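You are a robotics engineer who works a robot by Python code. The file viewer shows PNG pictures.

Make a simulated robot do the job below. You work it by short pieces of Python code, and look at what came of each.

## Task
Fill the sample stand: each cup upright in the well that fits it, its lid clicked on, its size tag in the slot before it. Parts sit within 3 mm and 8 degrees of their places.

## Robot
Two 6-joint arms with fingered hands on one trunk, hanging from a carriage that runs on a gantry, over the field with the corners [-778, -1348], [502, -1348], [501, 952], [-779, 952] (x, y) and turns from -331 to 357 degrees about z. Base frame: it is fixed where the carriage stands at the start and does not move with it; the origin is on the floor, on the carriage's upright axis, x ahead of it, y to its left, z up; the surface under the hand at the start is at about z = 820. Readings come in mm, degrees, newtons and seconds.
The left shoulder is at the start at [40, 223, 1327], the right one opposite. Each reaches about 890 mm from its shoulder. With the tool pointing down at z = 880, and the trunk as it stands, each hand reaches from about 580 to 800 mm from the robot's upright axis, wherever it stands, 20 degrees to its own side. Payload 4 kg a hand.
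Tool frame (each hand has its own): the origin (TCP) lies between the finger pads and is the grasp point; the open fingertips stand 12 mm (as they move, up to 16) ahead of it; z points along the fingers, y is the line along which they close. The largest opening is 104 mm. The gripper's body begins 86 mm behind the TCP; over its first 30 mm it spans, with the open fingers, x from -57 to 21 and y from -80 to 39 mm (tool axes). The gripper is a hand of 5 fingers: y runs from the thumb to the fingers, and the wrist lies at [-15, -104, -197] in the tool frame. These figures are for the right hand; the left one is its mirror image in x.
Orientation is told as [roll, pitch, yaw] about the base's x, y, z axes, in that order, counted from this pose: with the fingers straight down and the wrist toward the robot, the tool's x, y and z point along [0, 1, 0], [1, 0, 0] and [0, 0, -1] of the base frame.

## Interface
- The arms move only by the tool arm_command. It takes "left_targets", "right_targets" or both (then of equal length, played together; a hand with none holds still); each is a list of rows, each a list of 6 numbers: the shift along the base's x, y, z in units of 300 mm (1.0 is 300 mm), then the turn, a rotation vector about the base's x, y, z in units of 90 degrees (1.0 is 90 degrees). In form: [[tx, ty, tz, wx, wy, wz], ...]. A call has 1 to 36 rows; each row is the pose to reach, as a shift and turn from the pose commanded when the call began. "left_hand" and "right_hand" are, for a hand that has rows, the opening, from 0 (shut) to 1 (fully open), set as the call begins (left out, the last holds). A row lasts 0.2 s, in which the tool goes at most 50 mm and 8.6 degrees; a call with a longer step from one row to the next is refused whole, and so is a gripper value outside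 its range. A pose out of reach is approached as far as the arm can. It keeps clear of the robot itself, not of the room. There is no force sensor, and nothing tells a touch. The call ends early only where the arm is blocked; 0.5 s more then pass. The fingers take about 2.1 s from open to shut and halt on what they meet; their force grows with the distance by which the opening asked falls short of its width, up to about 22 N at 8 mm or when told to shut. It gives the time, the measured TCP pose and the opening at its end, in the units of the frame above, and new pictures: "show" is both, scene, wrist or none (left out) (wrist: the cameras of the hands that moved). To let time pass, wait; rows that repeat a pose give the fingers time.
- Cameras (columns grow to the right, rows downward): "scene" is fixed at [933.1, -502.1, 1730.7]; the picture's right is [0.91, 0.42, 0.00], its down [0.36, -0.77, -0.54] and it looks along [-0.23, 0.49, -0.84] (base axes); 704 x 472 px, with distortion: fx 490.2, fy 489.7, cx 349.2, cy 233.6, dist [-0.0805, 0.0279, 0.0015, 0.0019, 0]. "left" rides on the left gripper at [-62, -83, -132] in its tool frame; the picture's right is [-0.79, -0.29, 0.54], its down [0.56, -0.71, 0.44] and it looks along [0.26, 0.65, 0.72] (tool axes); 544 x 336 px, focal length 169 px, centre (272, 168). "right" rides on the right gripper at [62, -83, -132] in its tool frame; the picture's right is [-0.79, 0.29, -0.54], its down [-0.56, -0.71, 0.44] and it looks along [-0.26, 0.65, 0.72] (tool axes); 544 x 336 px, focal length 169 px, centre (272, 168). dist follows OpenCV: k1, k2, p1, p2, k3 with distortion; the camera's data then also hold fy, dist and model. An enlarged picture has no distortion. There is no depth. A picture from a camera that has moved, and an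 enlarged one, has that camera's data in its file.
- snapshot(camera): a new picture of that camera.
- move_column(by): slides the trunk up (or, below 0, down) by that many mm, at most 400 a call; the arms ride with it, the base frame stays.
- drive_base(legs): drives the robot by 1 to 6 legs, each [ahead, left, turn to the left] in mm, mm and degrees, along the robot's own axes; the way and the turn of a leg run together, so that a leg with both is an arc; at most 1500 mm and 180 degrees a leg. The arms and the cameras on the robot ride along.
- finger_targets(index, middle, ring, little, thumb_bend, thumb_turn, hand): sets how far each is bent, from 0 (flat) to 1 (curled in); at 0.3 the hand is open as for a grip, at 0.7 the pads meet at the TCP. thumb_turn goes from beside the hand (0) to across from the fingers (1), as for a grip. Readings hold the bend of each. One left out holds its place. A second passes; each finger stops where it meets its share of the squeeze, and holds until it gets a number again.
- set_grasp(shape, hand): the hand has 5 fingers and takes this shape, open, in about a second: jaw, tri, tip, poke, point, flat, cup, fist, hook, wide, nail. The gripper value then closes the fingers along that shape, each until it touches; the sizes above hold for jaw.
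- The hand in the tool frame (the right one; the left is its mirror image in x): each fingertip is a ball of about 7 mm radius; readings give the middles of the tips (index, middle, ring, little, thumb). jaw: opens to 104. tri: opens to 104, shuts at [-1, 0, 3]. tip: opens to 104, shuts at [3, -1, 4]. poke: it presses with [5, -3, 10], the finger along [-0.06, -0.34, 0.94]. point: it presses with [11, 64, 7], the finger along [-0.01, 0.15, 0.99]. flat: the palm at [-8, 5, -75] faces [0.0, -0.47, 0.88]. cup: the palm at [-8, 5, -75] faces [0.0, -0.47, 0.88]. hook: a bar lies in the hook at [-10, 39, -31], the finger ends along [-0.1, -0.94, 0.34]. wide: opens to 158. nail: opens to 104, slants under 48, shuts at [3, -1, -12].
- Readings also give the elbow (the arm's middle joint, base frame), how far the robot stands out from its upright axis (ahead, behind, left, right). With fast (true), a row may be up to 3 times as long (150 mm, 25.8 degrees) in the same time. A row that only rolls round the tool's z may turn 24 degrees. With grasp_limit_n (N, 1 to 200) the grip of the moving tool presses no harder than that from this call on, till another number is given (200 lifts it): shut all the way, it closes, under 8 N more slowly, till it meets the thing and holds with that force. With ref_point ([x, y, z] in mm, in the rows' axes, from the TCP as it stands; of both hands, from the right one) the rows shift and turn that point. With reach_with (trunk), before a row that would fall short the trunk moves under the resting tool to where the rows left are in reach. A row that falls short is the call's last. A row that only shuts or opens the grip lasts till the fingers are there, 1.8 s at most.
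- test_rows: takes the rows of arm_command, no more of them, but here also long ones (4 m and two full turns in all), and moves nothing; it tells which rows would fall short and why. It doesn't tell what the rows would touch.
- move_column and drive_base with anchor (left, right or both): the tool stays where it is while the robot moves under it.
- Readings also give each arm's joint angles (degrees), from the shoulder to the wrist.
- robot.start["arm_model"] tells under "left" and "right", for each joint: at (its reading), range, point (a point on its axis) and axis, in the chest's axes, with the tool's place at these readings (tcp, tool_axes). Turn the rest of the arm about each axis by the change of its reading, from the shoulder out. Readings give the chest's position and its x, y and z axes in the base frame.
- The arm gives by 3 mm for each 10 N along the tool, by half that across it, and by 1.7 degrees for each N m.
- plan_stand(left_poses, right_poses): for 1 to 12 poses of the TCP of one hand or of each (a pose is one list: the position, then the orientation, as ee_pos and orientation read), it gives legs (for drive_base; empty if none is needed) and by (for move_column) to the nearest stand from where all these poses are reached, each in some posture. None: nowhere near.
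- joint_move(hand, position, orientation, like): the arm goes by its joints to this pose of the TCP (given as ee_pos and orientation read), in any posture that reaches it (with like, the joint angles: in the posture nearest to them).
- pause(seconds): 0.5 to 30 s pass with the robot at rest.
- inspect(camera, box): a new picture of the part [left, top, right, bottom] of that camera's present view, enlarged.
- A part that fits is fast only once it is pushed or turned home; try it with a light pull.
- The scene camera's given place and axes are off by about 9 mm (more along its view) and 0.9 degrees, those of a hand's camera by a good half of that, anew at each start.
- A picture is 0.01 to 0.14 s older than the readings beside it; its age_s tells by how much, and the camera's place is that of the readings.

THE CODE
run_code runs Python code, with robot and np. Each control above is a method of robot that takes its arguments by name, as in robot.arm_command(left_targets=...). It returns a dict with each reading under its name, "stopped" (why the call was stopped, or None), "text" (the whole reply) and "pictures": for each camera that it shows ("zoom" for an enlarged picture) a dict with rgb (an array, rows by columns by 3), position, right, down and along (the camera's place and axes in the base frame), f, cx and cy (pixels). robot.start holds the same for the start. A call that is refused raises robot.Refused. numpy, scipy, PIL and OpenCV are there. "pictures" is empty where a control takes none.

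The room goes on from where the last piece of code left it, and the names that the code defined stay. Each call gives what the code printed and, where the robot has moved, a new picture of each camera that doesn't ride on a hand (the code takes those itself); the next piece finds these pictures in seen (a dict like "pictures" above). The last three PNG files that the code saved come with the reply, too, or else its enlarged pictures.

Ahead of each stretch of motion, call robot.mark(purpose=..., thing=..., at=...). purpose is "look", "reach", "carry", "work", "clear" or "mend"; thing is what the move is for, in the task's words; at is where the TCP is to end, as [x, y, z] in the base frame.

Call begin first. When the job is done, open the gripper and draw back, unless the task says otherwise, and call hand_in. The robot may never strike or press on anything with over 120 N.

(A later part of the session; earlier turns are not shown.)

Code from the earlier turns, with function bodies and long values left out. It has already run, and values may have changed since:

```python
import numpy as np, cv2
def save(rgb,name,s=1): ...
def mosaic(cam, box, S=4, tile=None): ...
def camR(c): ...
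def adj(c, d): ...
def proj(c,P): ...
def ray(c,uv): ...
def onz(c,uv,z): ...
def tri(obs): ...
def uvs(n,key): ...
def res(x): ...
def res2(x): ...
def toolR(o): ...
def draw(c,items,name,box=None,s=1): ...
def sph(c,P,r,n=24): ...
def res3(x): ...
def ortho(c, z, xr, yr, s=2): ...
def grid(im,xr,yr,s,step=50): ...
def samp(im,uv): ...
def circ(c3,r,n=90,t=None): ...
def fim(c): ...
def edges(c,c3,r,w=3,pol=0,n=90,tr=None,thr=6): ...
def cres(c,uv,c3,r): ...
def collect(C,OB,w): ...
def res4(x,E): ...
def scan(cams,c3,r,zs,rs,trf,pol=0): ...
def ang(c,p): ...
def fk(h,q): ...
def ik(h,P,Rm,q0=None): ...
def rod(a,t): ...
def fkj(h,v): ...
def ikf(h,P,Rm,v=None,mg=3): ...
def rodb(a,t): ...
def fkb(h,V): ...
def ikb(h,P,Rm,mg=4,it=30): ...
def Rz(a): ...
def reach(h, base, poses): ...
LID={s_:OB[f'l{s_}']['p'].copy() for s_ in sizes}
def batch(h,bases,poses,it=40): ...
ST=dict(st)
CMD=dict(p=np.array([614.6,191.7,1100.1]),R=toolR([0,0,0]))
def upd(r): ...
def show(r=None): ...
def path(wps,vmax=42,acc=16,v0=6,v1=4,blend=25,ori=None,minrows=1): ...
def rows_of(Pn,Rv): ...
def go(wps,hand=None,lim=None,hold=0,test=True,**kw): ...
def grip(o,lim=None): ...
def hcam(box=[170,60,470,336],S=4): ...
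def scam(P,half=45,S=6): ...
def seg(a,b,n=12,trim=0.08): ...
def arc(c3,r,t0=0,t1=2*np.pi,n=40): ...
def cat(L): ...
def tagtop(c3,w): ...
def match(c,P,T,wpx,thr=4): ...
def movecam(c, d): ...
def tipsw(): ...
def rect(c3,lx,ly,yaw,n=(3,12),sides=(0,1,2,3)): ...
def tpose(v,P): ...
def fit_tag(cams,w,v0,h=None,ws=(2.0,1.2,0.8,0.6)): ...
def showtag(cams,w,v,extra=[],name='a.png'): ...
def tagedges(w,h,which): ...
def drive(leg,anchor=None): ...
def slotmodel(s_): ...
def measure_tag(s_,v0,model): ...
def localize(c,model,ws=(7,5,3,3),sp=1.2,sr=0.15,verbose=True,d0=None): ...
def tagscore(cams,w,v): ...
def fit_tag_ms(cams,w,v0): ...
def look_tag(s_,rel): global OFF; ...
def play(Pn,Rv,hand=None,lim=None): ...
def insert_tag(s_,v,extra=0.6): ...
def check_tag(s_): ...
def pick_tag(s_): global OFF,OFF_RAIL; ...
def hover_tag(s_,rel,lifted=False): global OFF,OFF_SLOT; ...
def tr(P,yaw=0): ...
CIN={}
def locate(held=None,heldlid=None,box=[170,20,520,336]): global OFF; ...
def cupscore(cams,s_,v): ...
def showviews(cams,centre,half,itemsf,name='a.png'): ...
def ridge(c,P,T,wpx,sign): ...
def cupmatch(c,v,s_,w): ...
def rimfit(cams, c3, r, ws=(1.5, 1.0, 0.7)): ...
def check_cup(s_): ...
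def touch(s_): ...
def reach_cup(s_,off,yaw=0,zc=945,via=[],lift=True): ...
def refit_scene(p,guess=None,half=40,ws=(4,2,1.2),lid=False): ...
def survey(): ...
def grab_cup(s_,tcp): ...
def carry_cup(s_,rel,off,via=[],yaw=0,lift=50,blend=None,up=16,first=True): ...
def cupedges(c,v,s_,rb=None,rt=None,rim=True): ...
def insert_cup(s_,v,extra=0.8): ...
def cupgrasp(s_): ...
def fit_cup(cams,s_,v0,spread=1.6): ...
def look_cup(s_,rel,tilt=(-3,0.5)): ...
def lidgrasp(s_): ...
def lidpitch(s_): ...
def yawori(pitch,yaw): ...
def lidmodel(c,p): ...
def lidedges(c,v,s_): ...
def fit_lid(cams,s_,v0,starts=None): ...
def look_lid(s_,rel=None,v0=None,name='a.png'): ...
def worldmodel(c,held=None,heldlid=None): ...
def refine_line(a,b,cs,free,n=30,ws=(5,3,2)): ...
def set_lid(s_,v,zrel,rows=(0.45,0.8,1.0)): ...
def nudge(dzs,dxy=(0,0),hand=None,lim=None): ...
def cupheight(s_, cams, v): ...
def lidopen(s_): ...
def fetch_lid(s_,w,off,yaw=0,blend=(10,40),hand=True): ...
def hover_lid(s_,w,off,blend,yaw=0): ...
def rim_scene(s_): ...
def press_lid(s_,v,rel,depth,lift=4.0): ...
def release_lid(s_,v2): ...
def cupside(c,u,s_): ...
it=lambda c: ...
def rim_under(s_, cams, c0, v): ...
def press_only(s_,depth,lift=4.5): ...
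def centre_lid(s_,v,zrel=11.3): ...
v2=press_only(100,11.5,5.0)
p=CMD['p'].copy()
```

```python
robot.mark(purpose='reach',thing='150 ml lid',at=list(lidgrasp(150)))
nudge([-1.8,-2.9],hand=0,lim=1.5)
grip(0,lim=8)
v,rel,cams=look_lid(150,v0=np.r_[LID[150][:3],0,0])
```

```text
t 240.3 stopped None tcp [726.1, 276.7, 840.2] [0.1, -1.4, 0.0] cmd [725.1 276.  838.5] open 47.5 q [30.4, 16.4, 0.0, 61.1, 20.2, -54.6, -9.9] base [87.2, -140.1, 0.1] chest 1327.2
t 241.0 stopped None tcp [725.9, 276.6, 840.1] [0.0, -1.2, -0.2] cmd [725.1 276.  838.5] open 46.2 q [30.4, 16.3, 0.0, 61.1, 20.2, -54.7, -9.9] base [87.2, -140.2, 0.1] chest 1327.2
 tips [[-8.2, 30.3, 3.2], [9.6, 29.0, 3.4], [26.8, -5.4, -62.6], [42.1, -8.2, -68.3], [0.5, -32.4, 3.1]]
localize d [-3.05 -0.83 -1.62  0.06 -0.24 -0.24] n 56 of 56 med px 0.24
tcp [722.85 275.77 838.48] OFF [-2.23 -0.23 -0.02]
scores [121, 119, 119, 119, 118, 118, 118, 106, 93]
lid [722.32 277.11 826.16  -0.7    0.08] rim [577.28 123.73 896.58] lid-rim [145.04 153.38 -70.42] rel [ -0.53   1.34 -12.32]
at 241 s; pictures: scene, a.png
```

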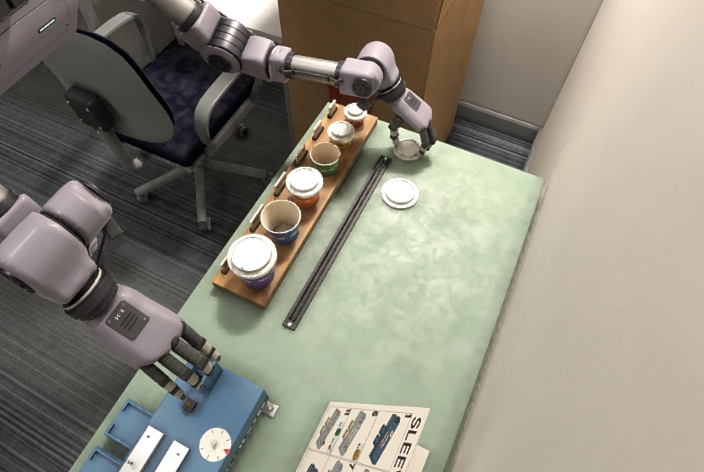

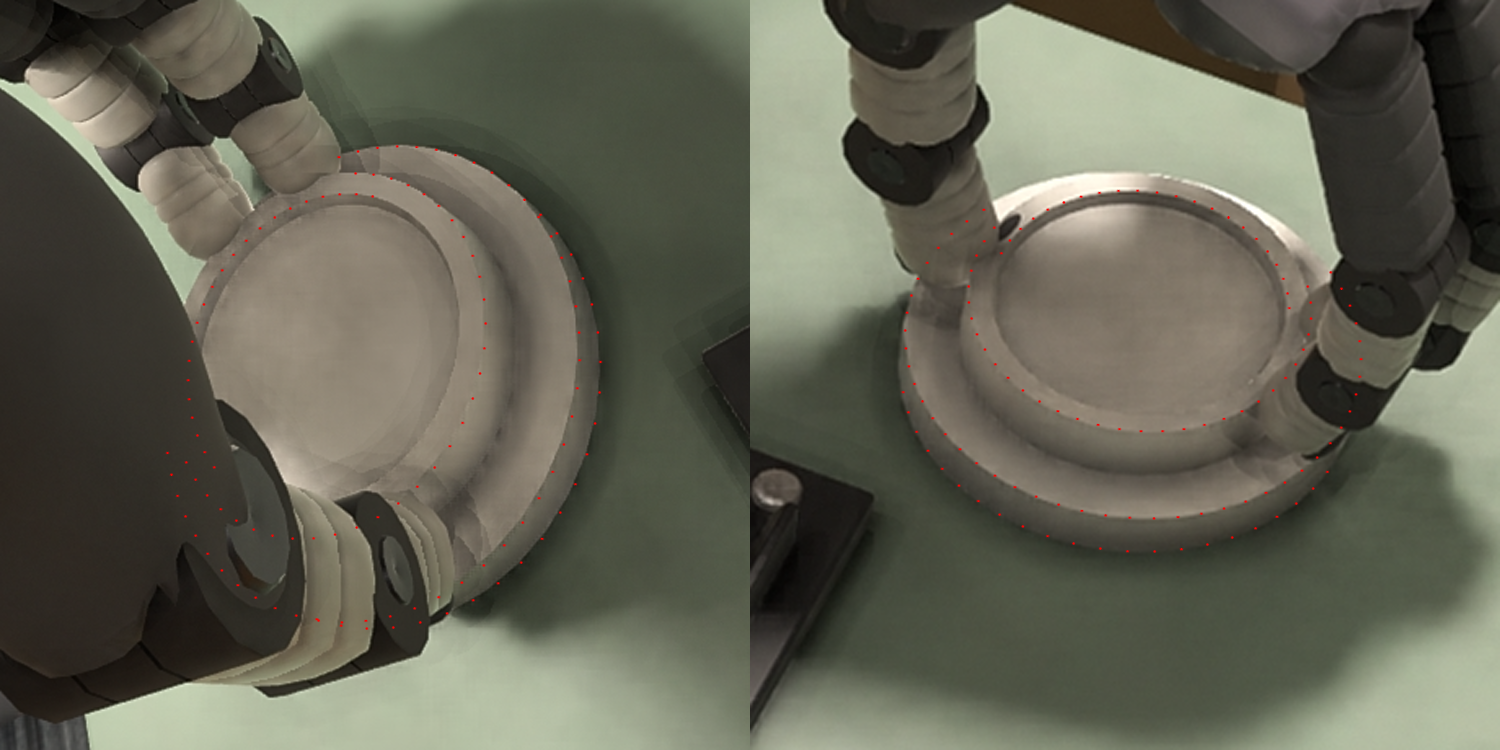

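```python
robot.mark(purpose='mend',thing='150 ml lid',at=list(lidgrasp(150)))
grip(0.56)
hc2,tcp=locate(heldlid=150)
grip(0,lim=8)
v,rel,cams=look_lid(150,v0=np.r_[LID[150][:3],0,0])
```

```text
t 242.5 stopped None tcp [725.2, 276.5, 838.6] [-0.1, -1.2, -0.2] cmd [725.1 276.  838.5] open 61.5 q [30.3, 16.3, 0.0, 60.9, 20.2, -54.5, -9.9] base [87.2, -140.2, 0.1] chest 1327.2
 tips [[-8.6, 36.7, 3.8], [10.2, 39.1, 3.9], [25.9, -6.7, -56.4], [41.9, -9.4, -62.3], [0.0, -38.6, 3.1]]
localize d [-3.65  1.56 -2.05  0.02 -0.15 -0.19] n 53 of 55 med px 0.19
tcp [721.55 278.06 836.55] OFF [-3.52  2.06 -1.95]
t 243.2 stopped None tcp [725.1, 276.1, 838.8] [0.0, -1.1, -0.2] cmd [725.1 276.  838.5] open 53.7 q [30.4, 16.3, 0.0, 60.9, 20.2, -54.5, -9.9] base [87.2, -140.1, 0.1] chest 1327.2
 tips [[-9.0, 30.4, 3.5], [9.7, 35.9, 3.9], [25.9, -6.7, -56.4], [41.9, -9.4, -62.3], [1.5, -35.3, 3.6]]
localize d [-2.35  0.1  -1.78  0.14 -0.21 -0.02] n 53 of 56 med px 0.24
tcp [722.75 276.2  837.02] OFF [-2.33  0.2  -1.47]
scores [135, 133, 133, 133, 133, 132, 104, 102, 87]
lid [721.45 276.64 826.15  -0.86  -0.03] rim [577.28 123.73 896.58] lid-rim [144.17 152.91 -70.43] rel [ -1.3    0.44 -10.87]
at 243 s; pictures: scene, a.png
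```

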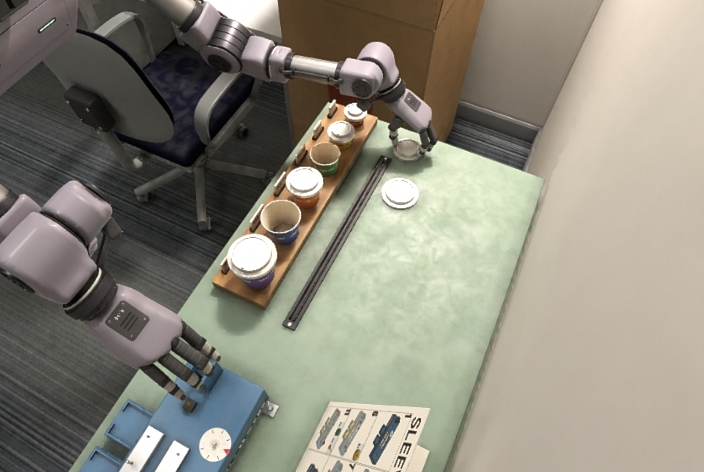

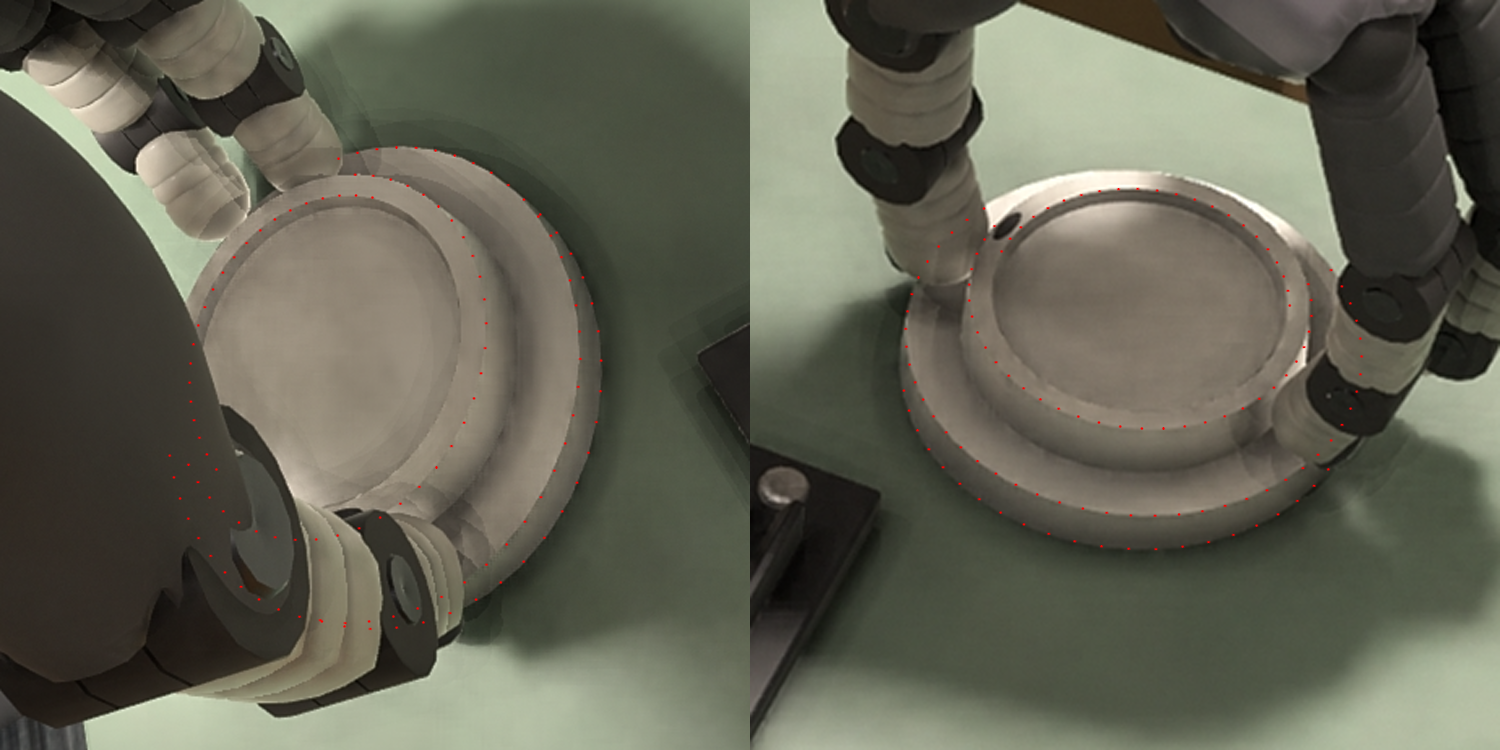

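```python
r=robot.snapshot(camera='left'); print({k:r[k] for k in r if k in('left_opening','left_fingertips','time','left_ee_pos')})
v,rel,cams=look_lid(150,v0=np.r_[LID[150][:3],0,0]); print(ST['left_opening'],ST['left_fingertips'])
```

```text
{}
localize d [-2.38  0.13 -1.75  0.14 -0.21 -0.02] n 53 of 56 med px 0.25
tcp [722.72 276.23 837.05] OFF [-2.35  0.23 -1.44]
scores [133, 131, 131, 130, 129, 129, 105, 96, 85]
lid [721.44 276.65 826.16  -0.84  -0.07] rim [577.28 123.73 896.58] lid-rim [144.16 152.93 -70.42] rel [ -1.28   0.43 -10.89]
53.7 [[-9.0, 30.4, 3.5], [9.7, 35.9, 3.9], [25.9, -6.7, -56.4], [41.9, -9.4, -62.3], [1.5, -35.3, 3.6]]
at 243 s; pictures: a.png
```

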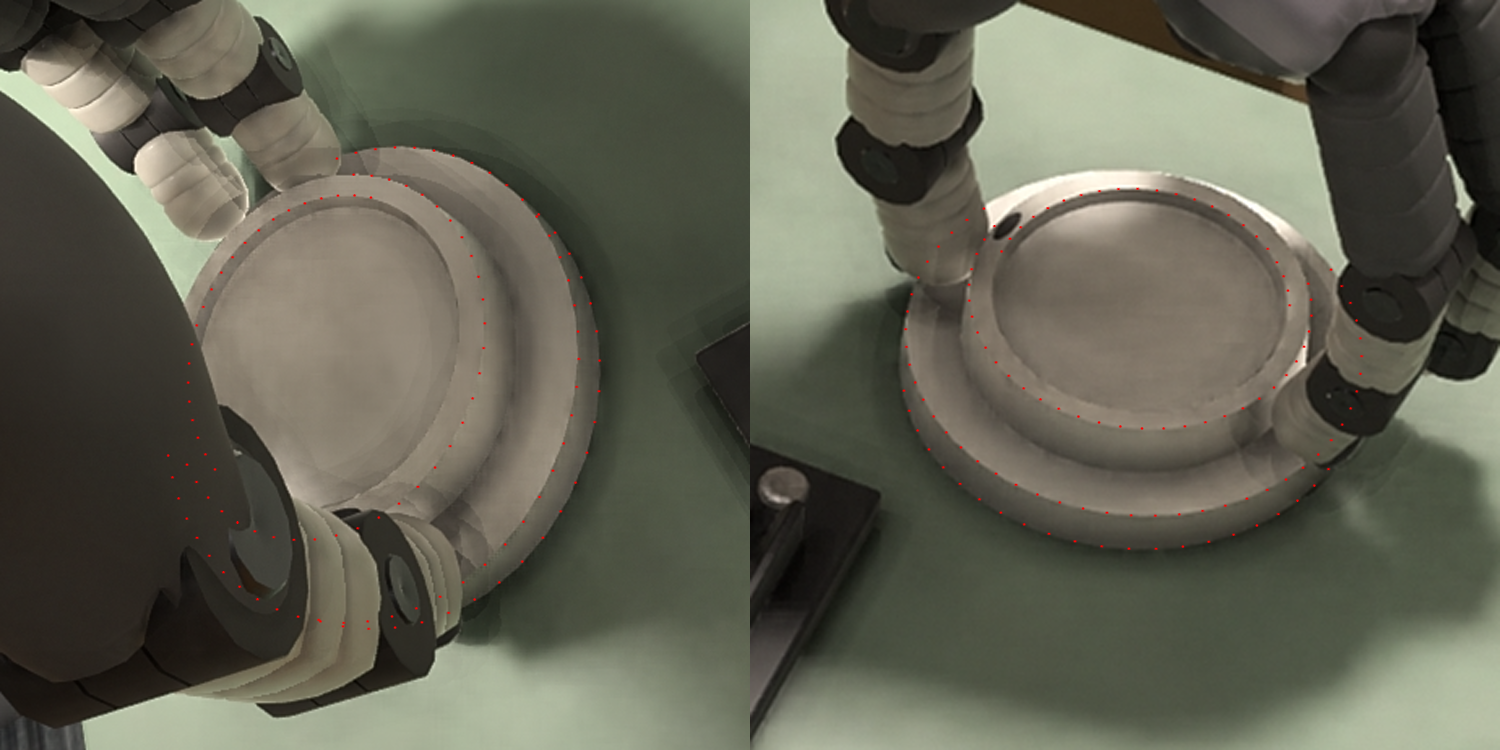

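```python
robot.mark(purpose='carry',thing='150 ml lid',at=list(CIN[150]+[0,0,14]))
nudge([0.8,1.6,2.6,4.5],hand=0,lim=8)
print(ST['left_fingertips'])
v,rel,cams=look_lid(150,v0=np.r_[LID[150][:3]+[0,0,4],0,0])
assert v[2]>828.5 and ST['left_fingertips'][1][1]<33 and rel[2]>-12
p=CMD['p'].copy()
v,rel,cams=hover_lid(150,[p+[0,0,100]],np.array([-2.6,-0.2,-1.5]),[60])
u=rim_under(150,cams,np.array([577.7,122.9,896.58]),v)
```

```text
t 244.5 stopped None tcp [725.4, 276.3, 842.3] [0.0, -1.2, -0.2] cmd [725.1 276.  843. ] open 51.3 q [30.3, 16.4, 0.0, 61.8, 20.1, -55.3, -9.6] base [87.2, -140.2, 0.1] chest 1327.2
[[-9.0, 30.4, 3.5], [9.5, 34.5, 3.9], [27.2, -5.8, -64.4], [42.4, -7.8, -68.7], [-0.6, -35.6, 2.9]]
localize d [-3.08 -0.54 -1.98 -0.04 -0.25 -0.28] n 56 of 56 med px 0.24
tcp [722.32 275.76 840.32] OFF [-2.76 -0.24 -2.67]
scores [123, 115, 114, 114, 113, 113, 83, 78, 73]
lid [720.93 276.54 830.32  -0.55  -0.44] rim [577.28 123.73 896.58] lid-rim [143.65 152.82 -66.26] rel [ -1.39   0.79 -10.  ]
Traceback (most recent call last):
  File "code104", line 5, in <module>
    assert v[2]>828.5 and ST['left_fingertips'][1][1]<33 and rel[2]>-12
           ^^^^^^^^^^^^^^^^^^^^^^^^^^^^^^^^^^^^^^^^^^^^^^^^^^^^^^^^^^^^
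AssertionError
at 245 s; pictures: scene, a.png
```

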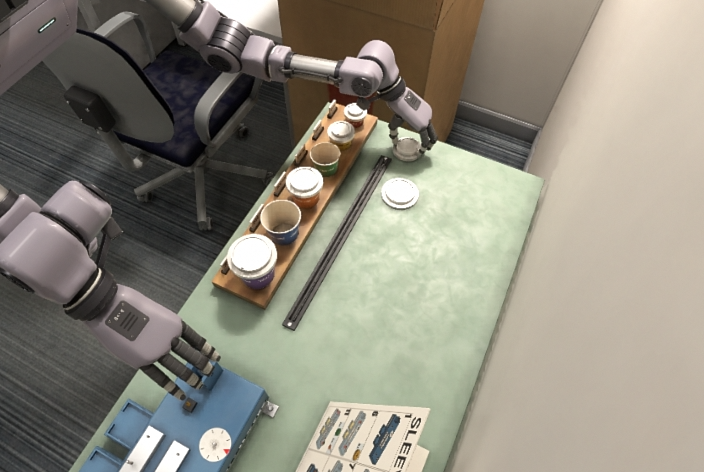

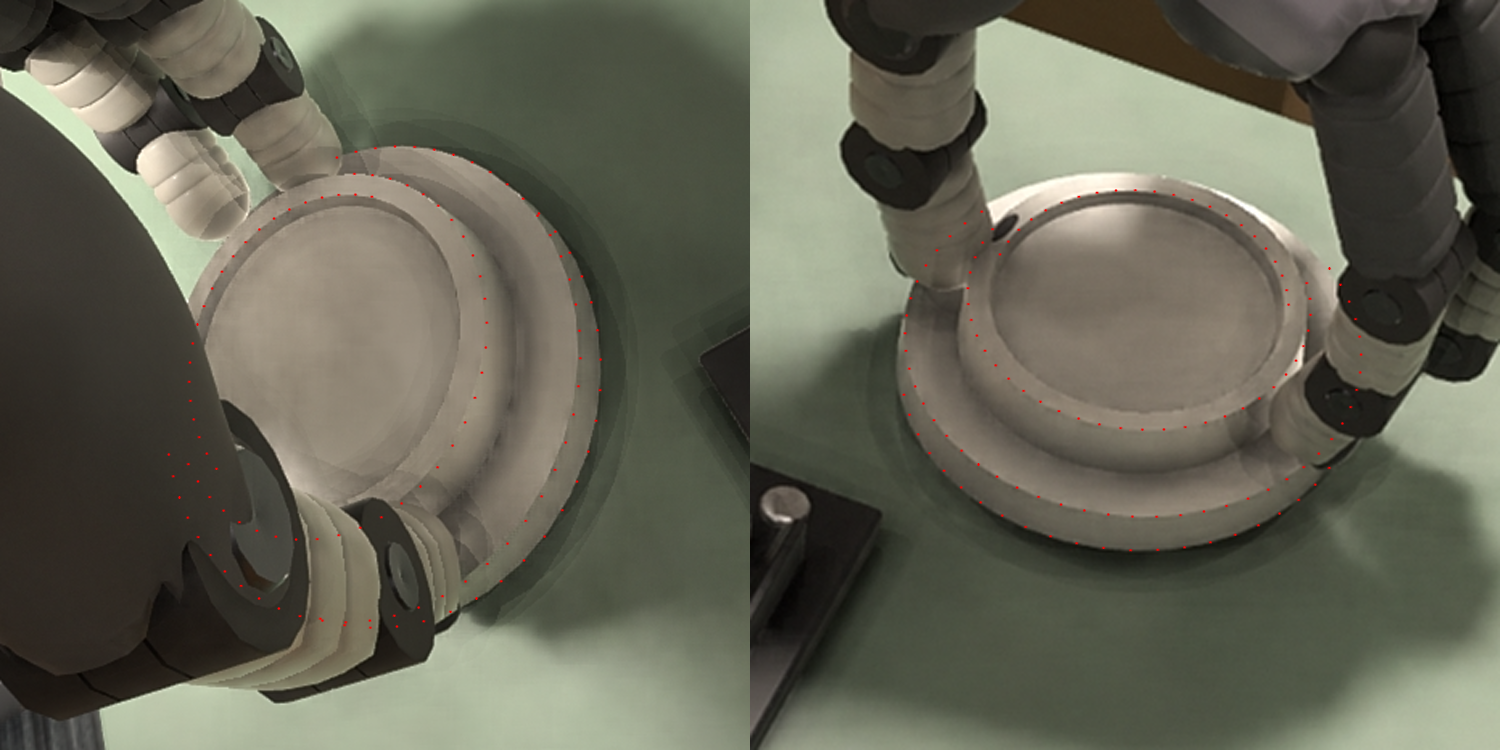

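```python
p=CMD['p'].copy()
v,rel,cams=hover_lid(150,[p+[0,0,100]],np.array([-2.6,-0.2,-1.5])+[-1.5,0,0],[60])
print(ST['left_fingertips'])
u=rim_under(150,cams,np.array([577.7,122.9,896.58]),v)
```

```text
t 247.4 stopped None tcp [580.8, 123.8, 921.9] [0.7, -1.5, 0.1] cmd [580.6 123.2 922.4] open 47.1 q [5.6, -2.1, 0.0, 114.5, -2.3, -81.7, -1.3] base [87.2, -140.1, 0.1] chest 1327.2
localize d [-3.06 -1.24 -1.83  0.02 -0.25 -0.03] n 269 of 356 med px 0.66
tcp [577.74 122.56 920.07] OFF [-2.84 -0.67 -2.31]
scores [111, 110, 109, 105, 104, 93, 92, 89, 66]
lid [577.53 124.59 910.29  -0.26  -0.16] rim [577.28 123.73 896.58] lid-rim [ 0.25  0.87 13.71] rel [-0.21  2.03 -9.78]
[[-8.3, 30.2, 4.2], [10.1, 29.9, 3.1], [26.9, -5.4, -65.9], [44.1, -7.2, -70.9], [1.7, -33.1, 2.5]]
rim under lid [577.69 122.65] score 65 lid-rim [-0.16  1.94]
at 247 s; pictures: scene, a.png, b.png
```

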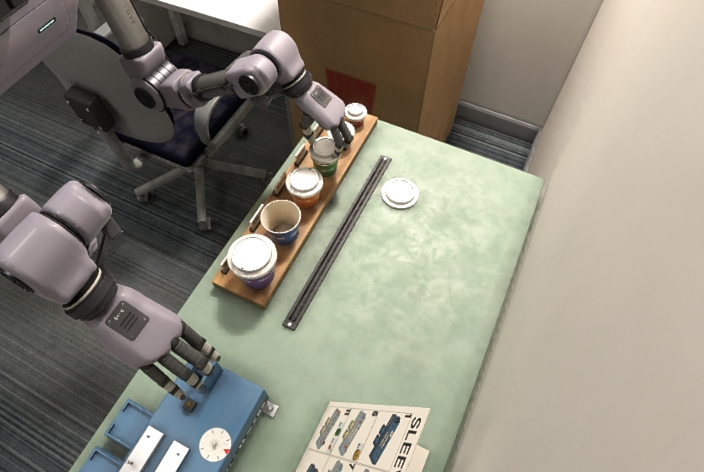

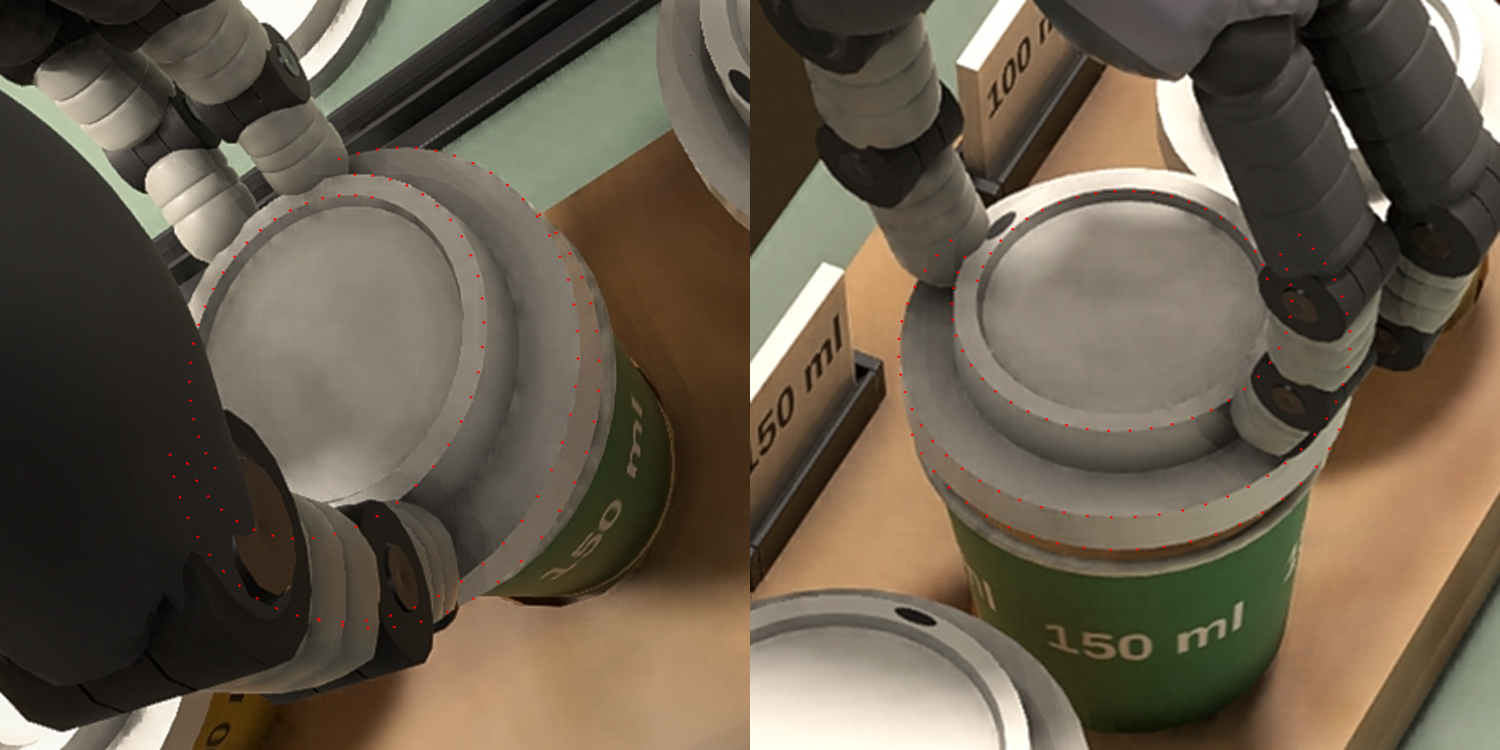

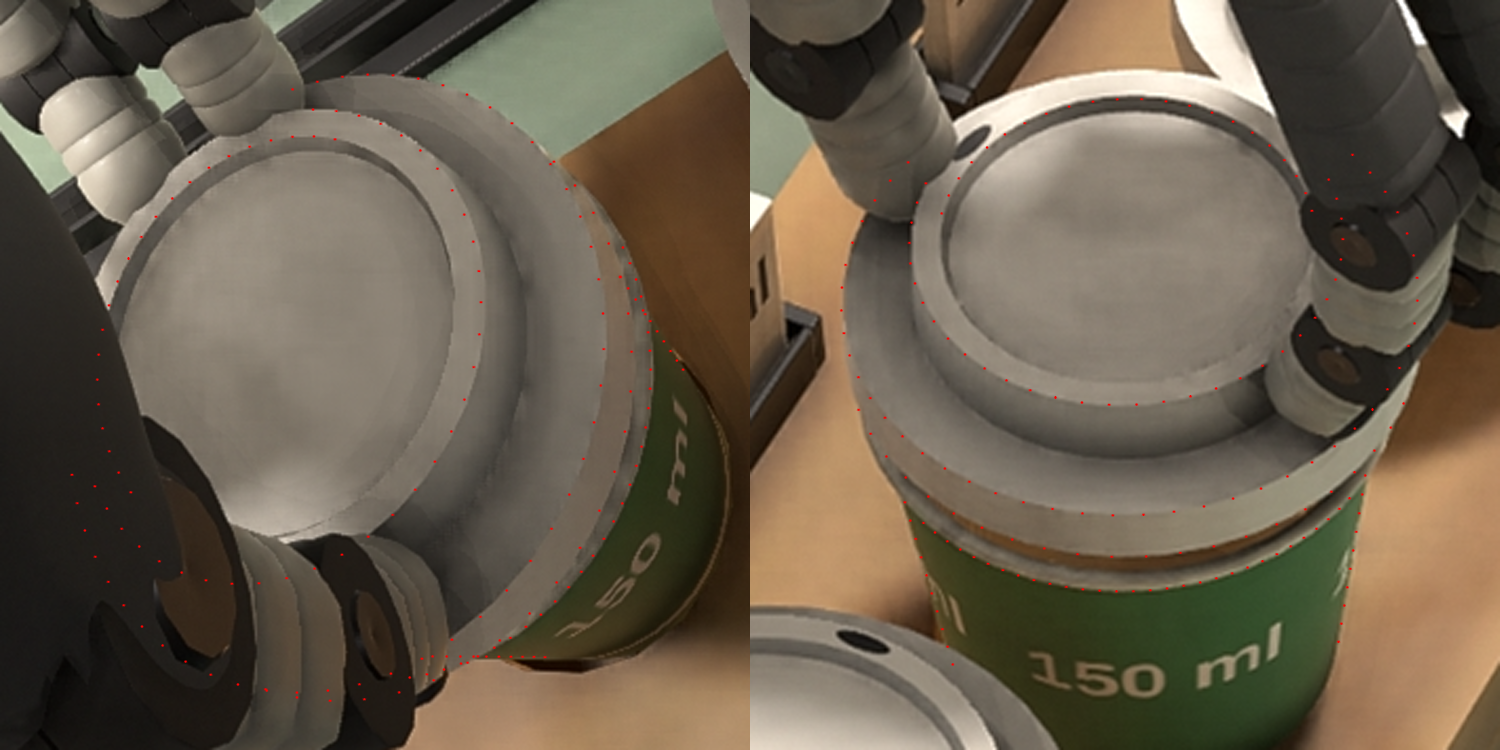

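```python
CIN[150][:2]=u
v,rel,cams=centre_lid(150,v)
u=rim_under(150,cams,CIN[150],v)
```

```text
t 248.0 stopped None tcp [579.5, 121.2, 919.7] [0.0, -1.3, 0.2] cmd [580.8 121.4 920. ] open 47.1 q [5.5, -2.1, 0.0, 114.3, -1.8, -81.6, -0.9] base [87.2, -140.2, 0.1] chest 1327.2
localize d [-3.29 -0.39 -1.72  0.04 -0.24 -0.07] n 275 of 357 med px 0.72
tcp [576.21 120.81 917.98] OFF [-4.56 -0.59 -2.01]
scores [116, 114, 114, 114, 114, 113, 113, 105, 100]
lid [577.16 122.67 908.11  -0.7    0.13] rim [577.69 122.65 896.58] lid-rim [-0.52  0.02 11.53] rel [ 0.96  1.86 -9.87]
rim under lid [577.64 122.81] score 44 lid-rim [-0.47 -0.14]
at 248 s; pictures: scene, a.png, b.png
```

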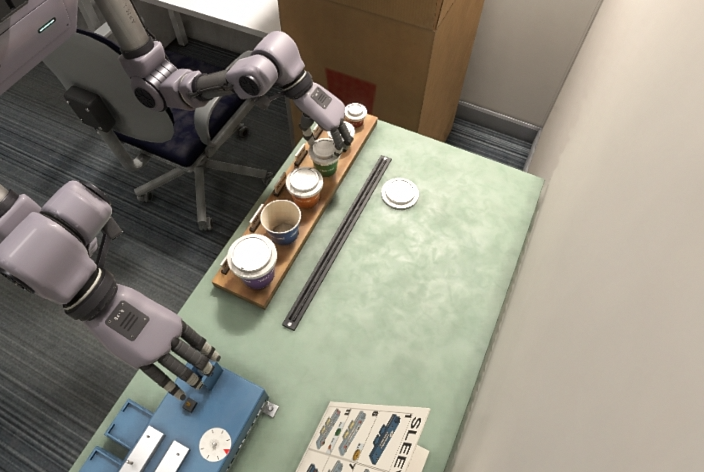

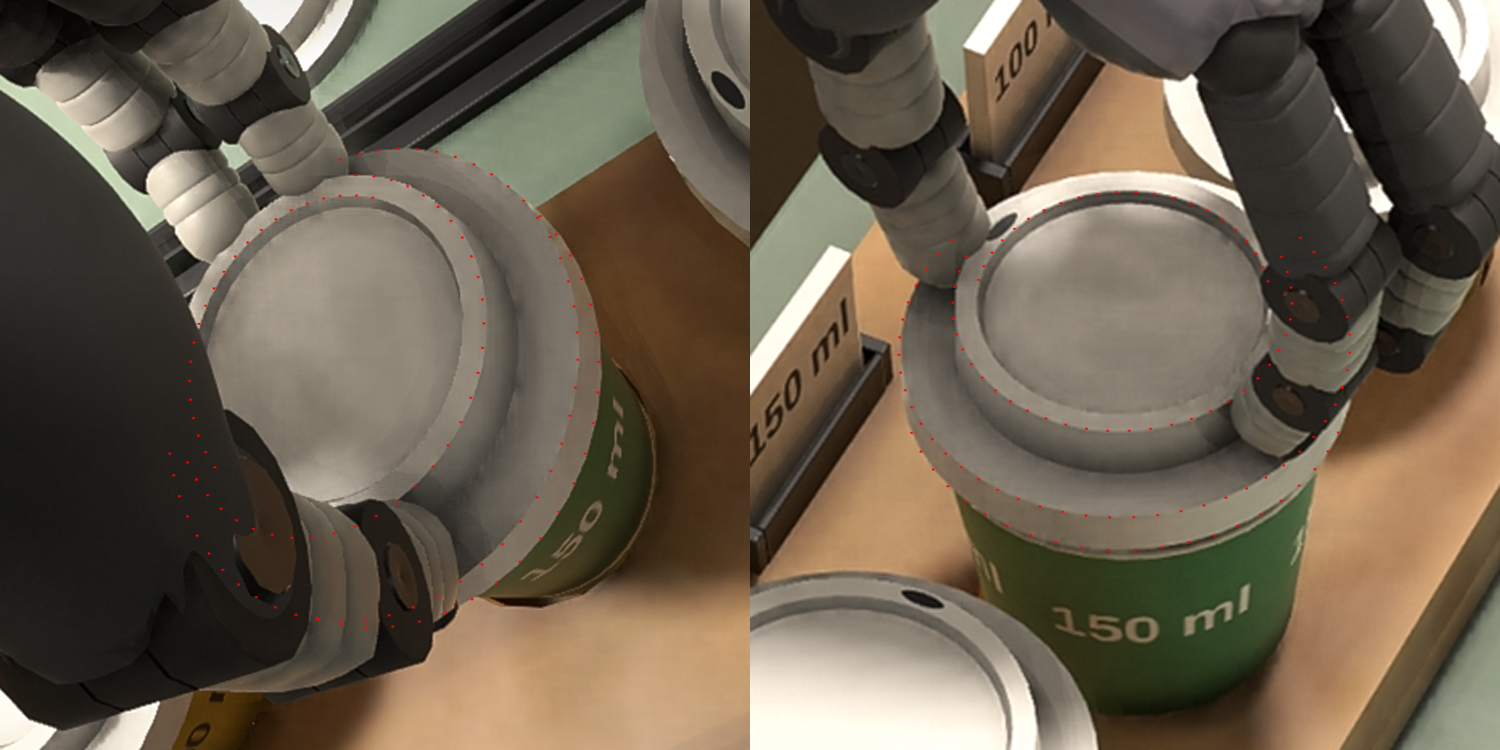

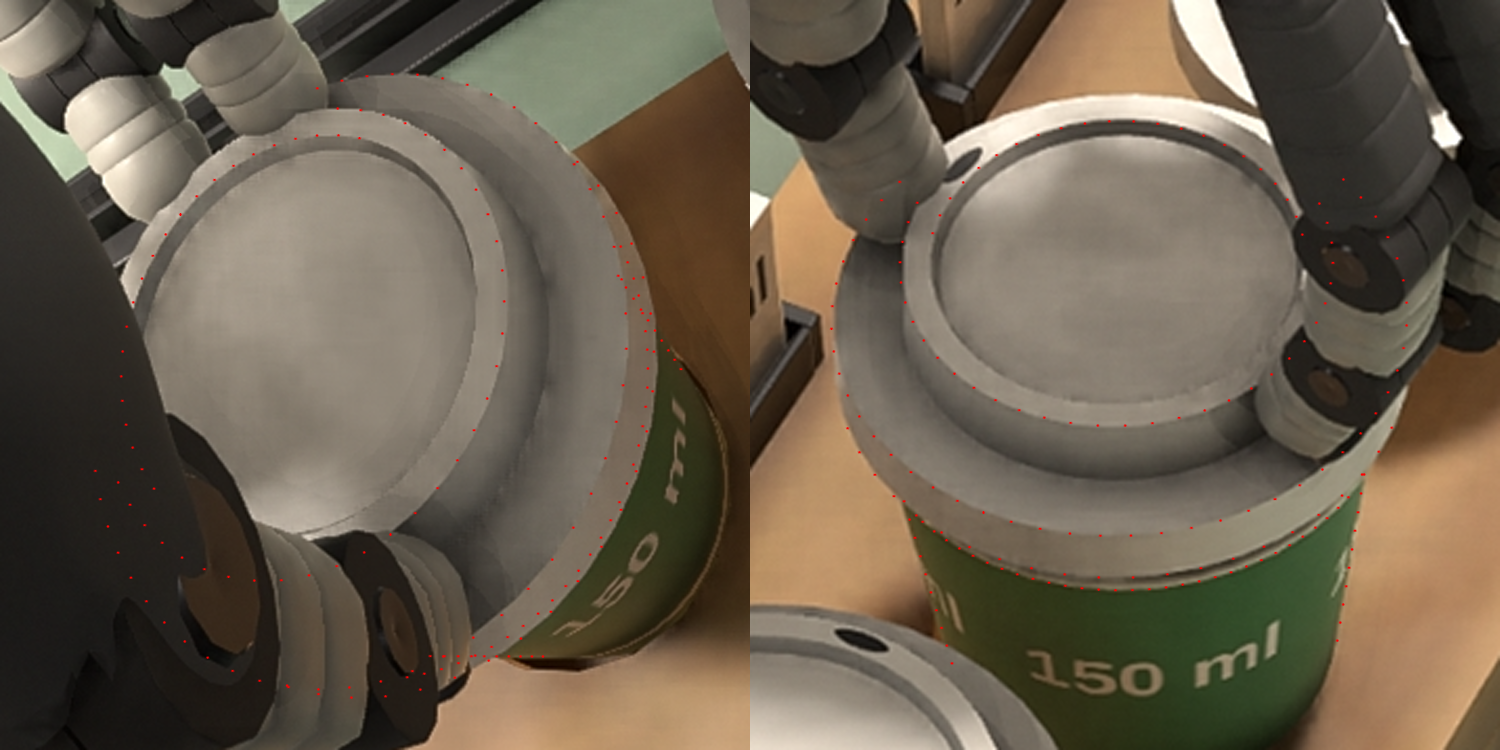

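```python
nudge([-2.6,-5.2,-7.8],dxy=(0.2,0.1))
v2=press_only(150,11.5,5.0)
```

```text
t 248.9 stopped None tcp [580.3, 122.9, 912.1] [0.0, -1.3, 0.2] cmd [581.  121.5 912.2] open 47.3 q [5.1, -2.1, 0.0, 113.3, -1.7, -80.1, -0.9] base [87.2, -140.2, 0.1] chest 1327.2
localize d [-2.45 -0.69 -0.31 -0.01 -0.31 -0.03] n 258 of 352 med px 0.6
tcp [577.85 122.21 911.79] OFF [-3.12  0.71 -0.4 ]
scores [141, 133, 133, 133, 132, 132, 131, 131, 54]
lid [577.74 121.84 900.46  -0.68   0.43] rim [577.69 122.65 896.58] lid-rim [ 0.05 -0.82  3.88] rel [ -0.11  -0.37 -11.34]
t 249.8 stopped None tcp [582.0, 122.2, 909.2] [-0.1, -1.5, 0.2] cmd [578.8 120.8 900.2] open 47.7 q [4.7, -2.2, 0.0, 113.2, -1.8, -79.4, -0.8] base [87.2, -140.2, 0.1] chest 1326.8
deflection [3.2 1.4 9. ] [[-7.8, 29.1, 2.9], [10.3, 29.4, 2.6], [26.9, -5.4, -65.9], [44.1, -7.2, -70.9], [0.2, -33.5, 3.2]]
t 251.0 stopped None tcp [580.4, 122.5, 915.3] [-0.1, -1.2, 0.2] cmd [579.9 121.7 916.7] open 47.7 q [5.3, -2.1, 0.0, 113.9, -1.7, -81.0, -0.9] base [87.2, -140.1, 0.1] chest 1327.6
localize d [-3.36 -0.24 -2.37 -0.03 -0.3   0.  ] n 272 of 355 med px 0.75
tcp [577.04 122.26 912.93] OFF [-2.84  0.6  -3.78]
scores [117, 115, 115, 114, 110, 109, 109, 101, 78]
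lid [576.86 122.44 904.64  -0.59   0.5 ] rim [577.69 122.65 896.58] lid-rim [-0.83 -0.21  8.06] rel [-0.18  0.19 -8.29]
at 251 s; pictures: scene, a.png, b.png
```

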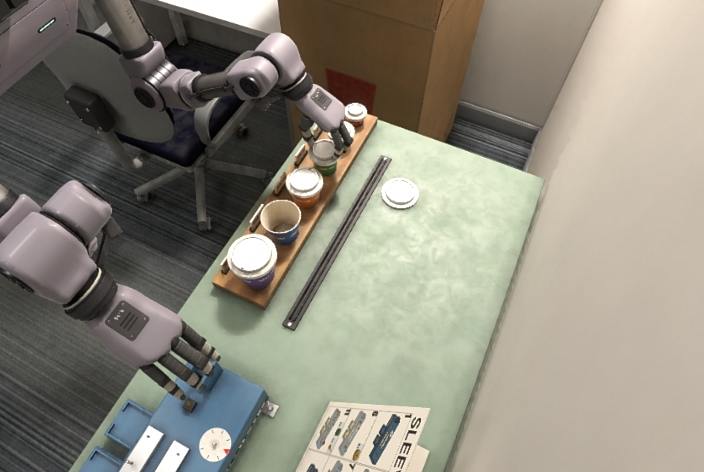

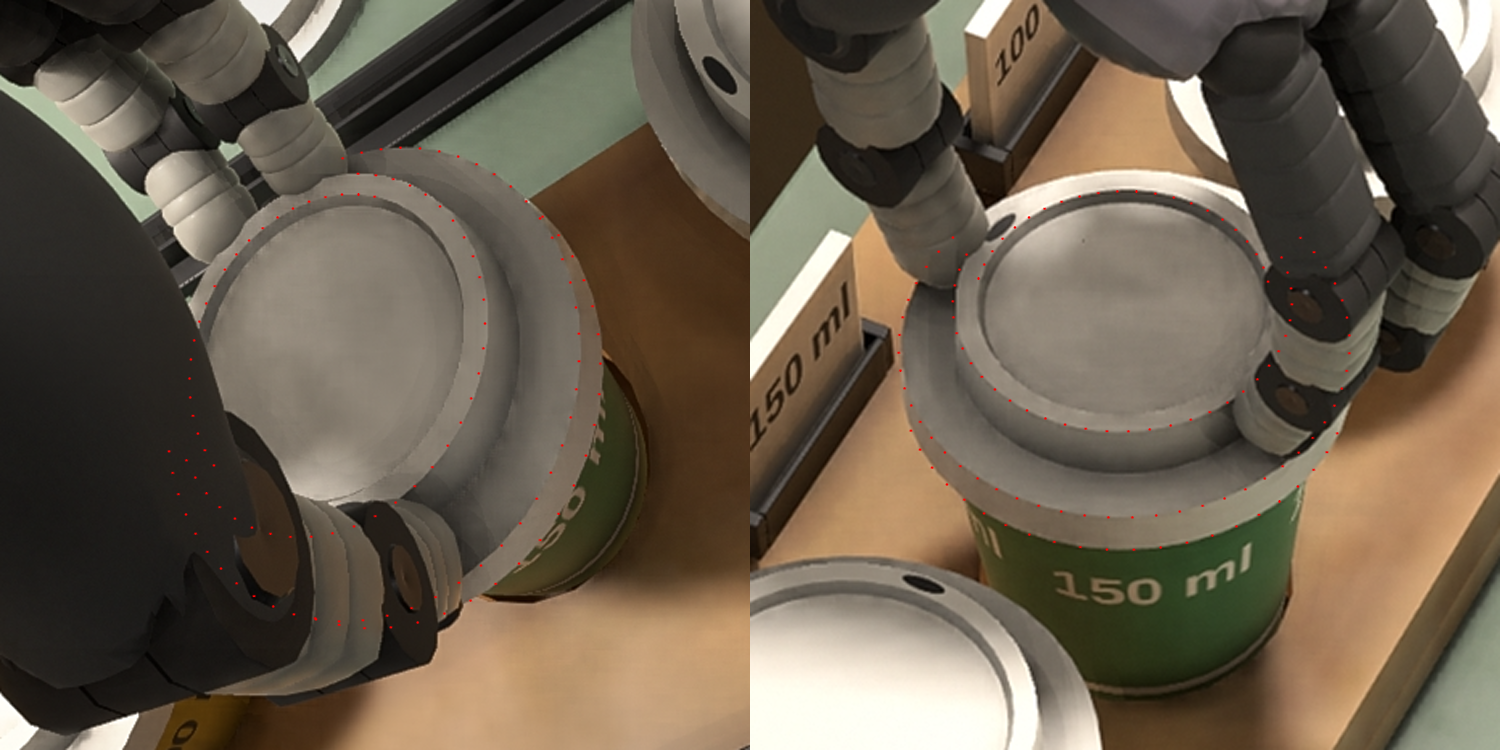

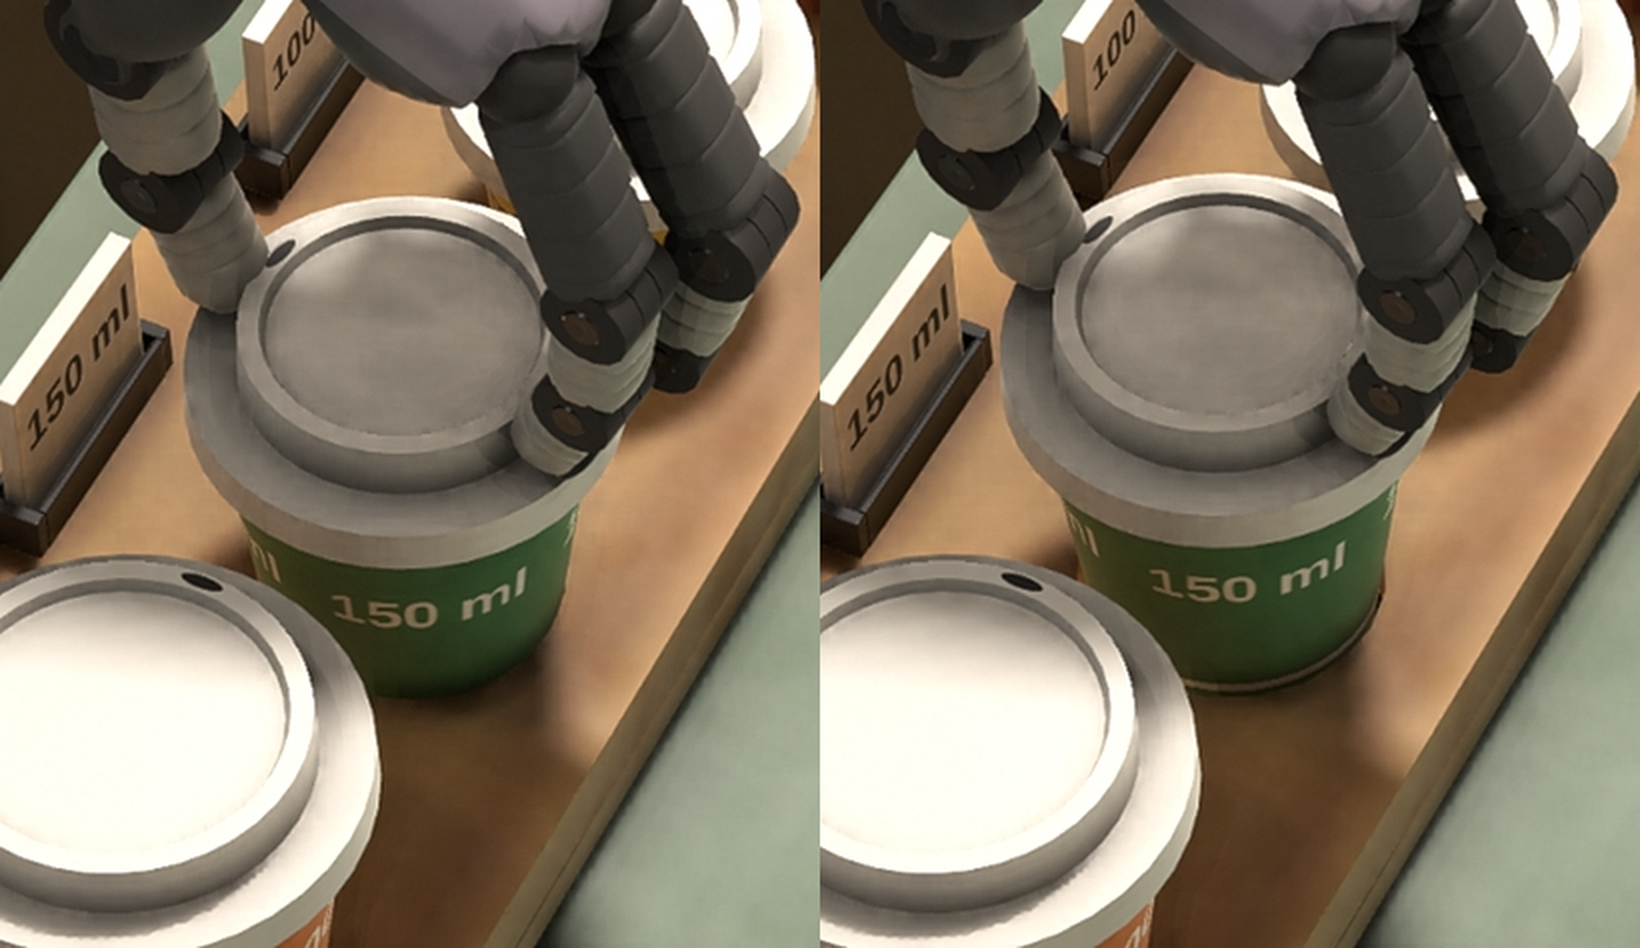

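```python
release_lid(150,v2)
```

```text
t 251.7 stopped None tcp [579.7, 121.5, 909.8] [-0.1, -1.2, 0.2] cmd [579.3 121.3 911. ] open 47.7 q [4.8, -2.1, 0.0, 113.3, -1.8, -79.9, -0.9] base [87.2, -140.1, 0.1] chest 1327.7
t 253.3 stopped None tcp [579.5, 121.4, 909.4] [-0.1, -1.1, 0.1] cmd [579.3 121.3 911. ] open 64.0 q [4.8, -2.1, 0.0, 113.3, -1.8, -79.9, -0.9] base [87.2, -140.1, 0.1] chest 1327.7
 tips [[-8.9, 39.8, 3.6], [10.4, 39.9, 3.2], [25.3, -6.8, -54.4], [43.1, -9.4, -62.0], [0.7, -41.1, 3.7]]
localize d [-4.3  -1.21 -1.27  0.1  -0.26  0.02] n 268 of 352 med px 0.75
tcp [575.2  120.19 908.13] OFF [-4.15 -1.16 -2.83]
scores [119, 119, 119, 119, 118, 118, 118, 117, 81]
lid [575.95 122.08 899.36  -1.16   0.61] rim [577.69 122.65 896.58] lid-rim [-1.73 -0.58  2.78] rel [ 0.76  1.89 -8.77]
off well [-0.23  0.02]

lid 250 [-0.   0.1] 1.0 |
at 253 s; pictures: scene, c.png
```

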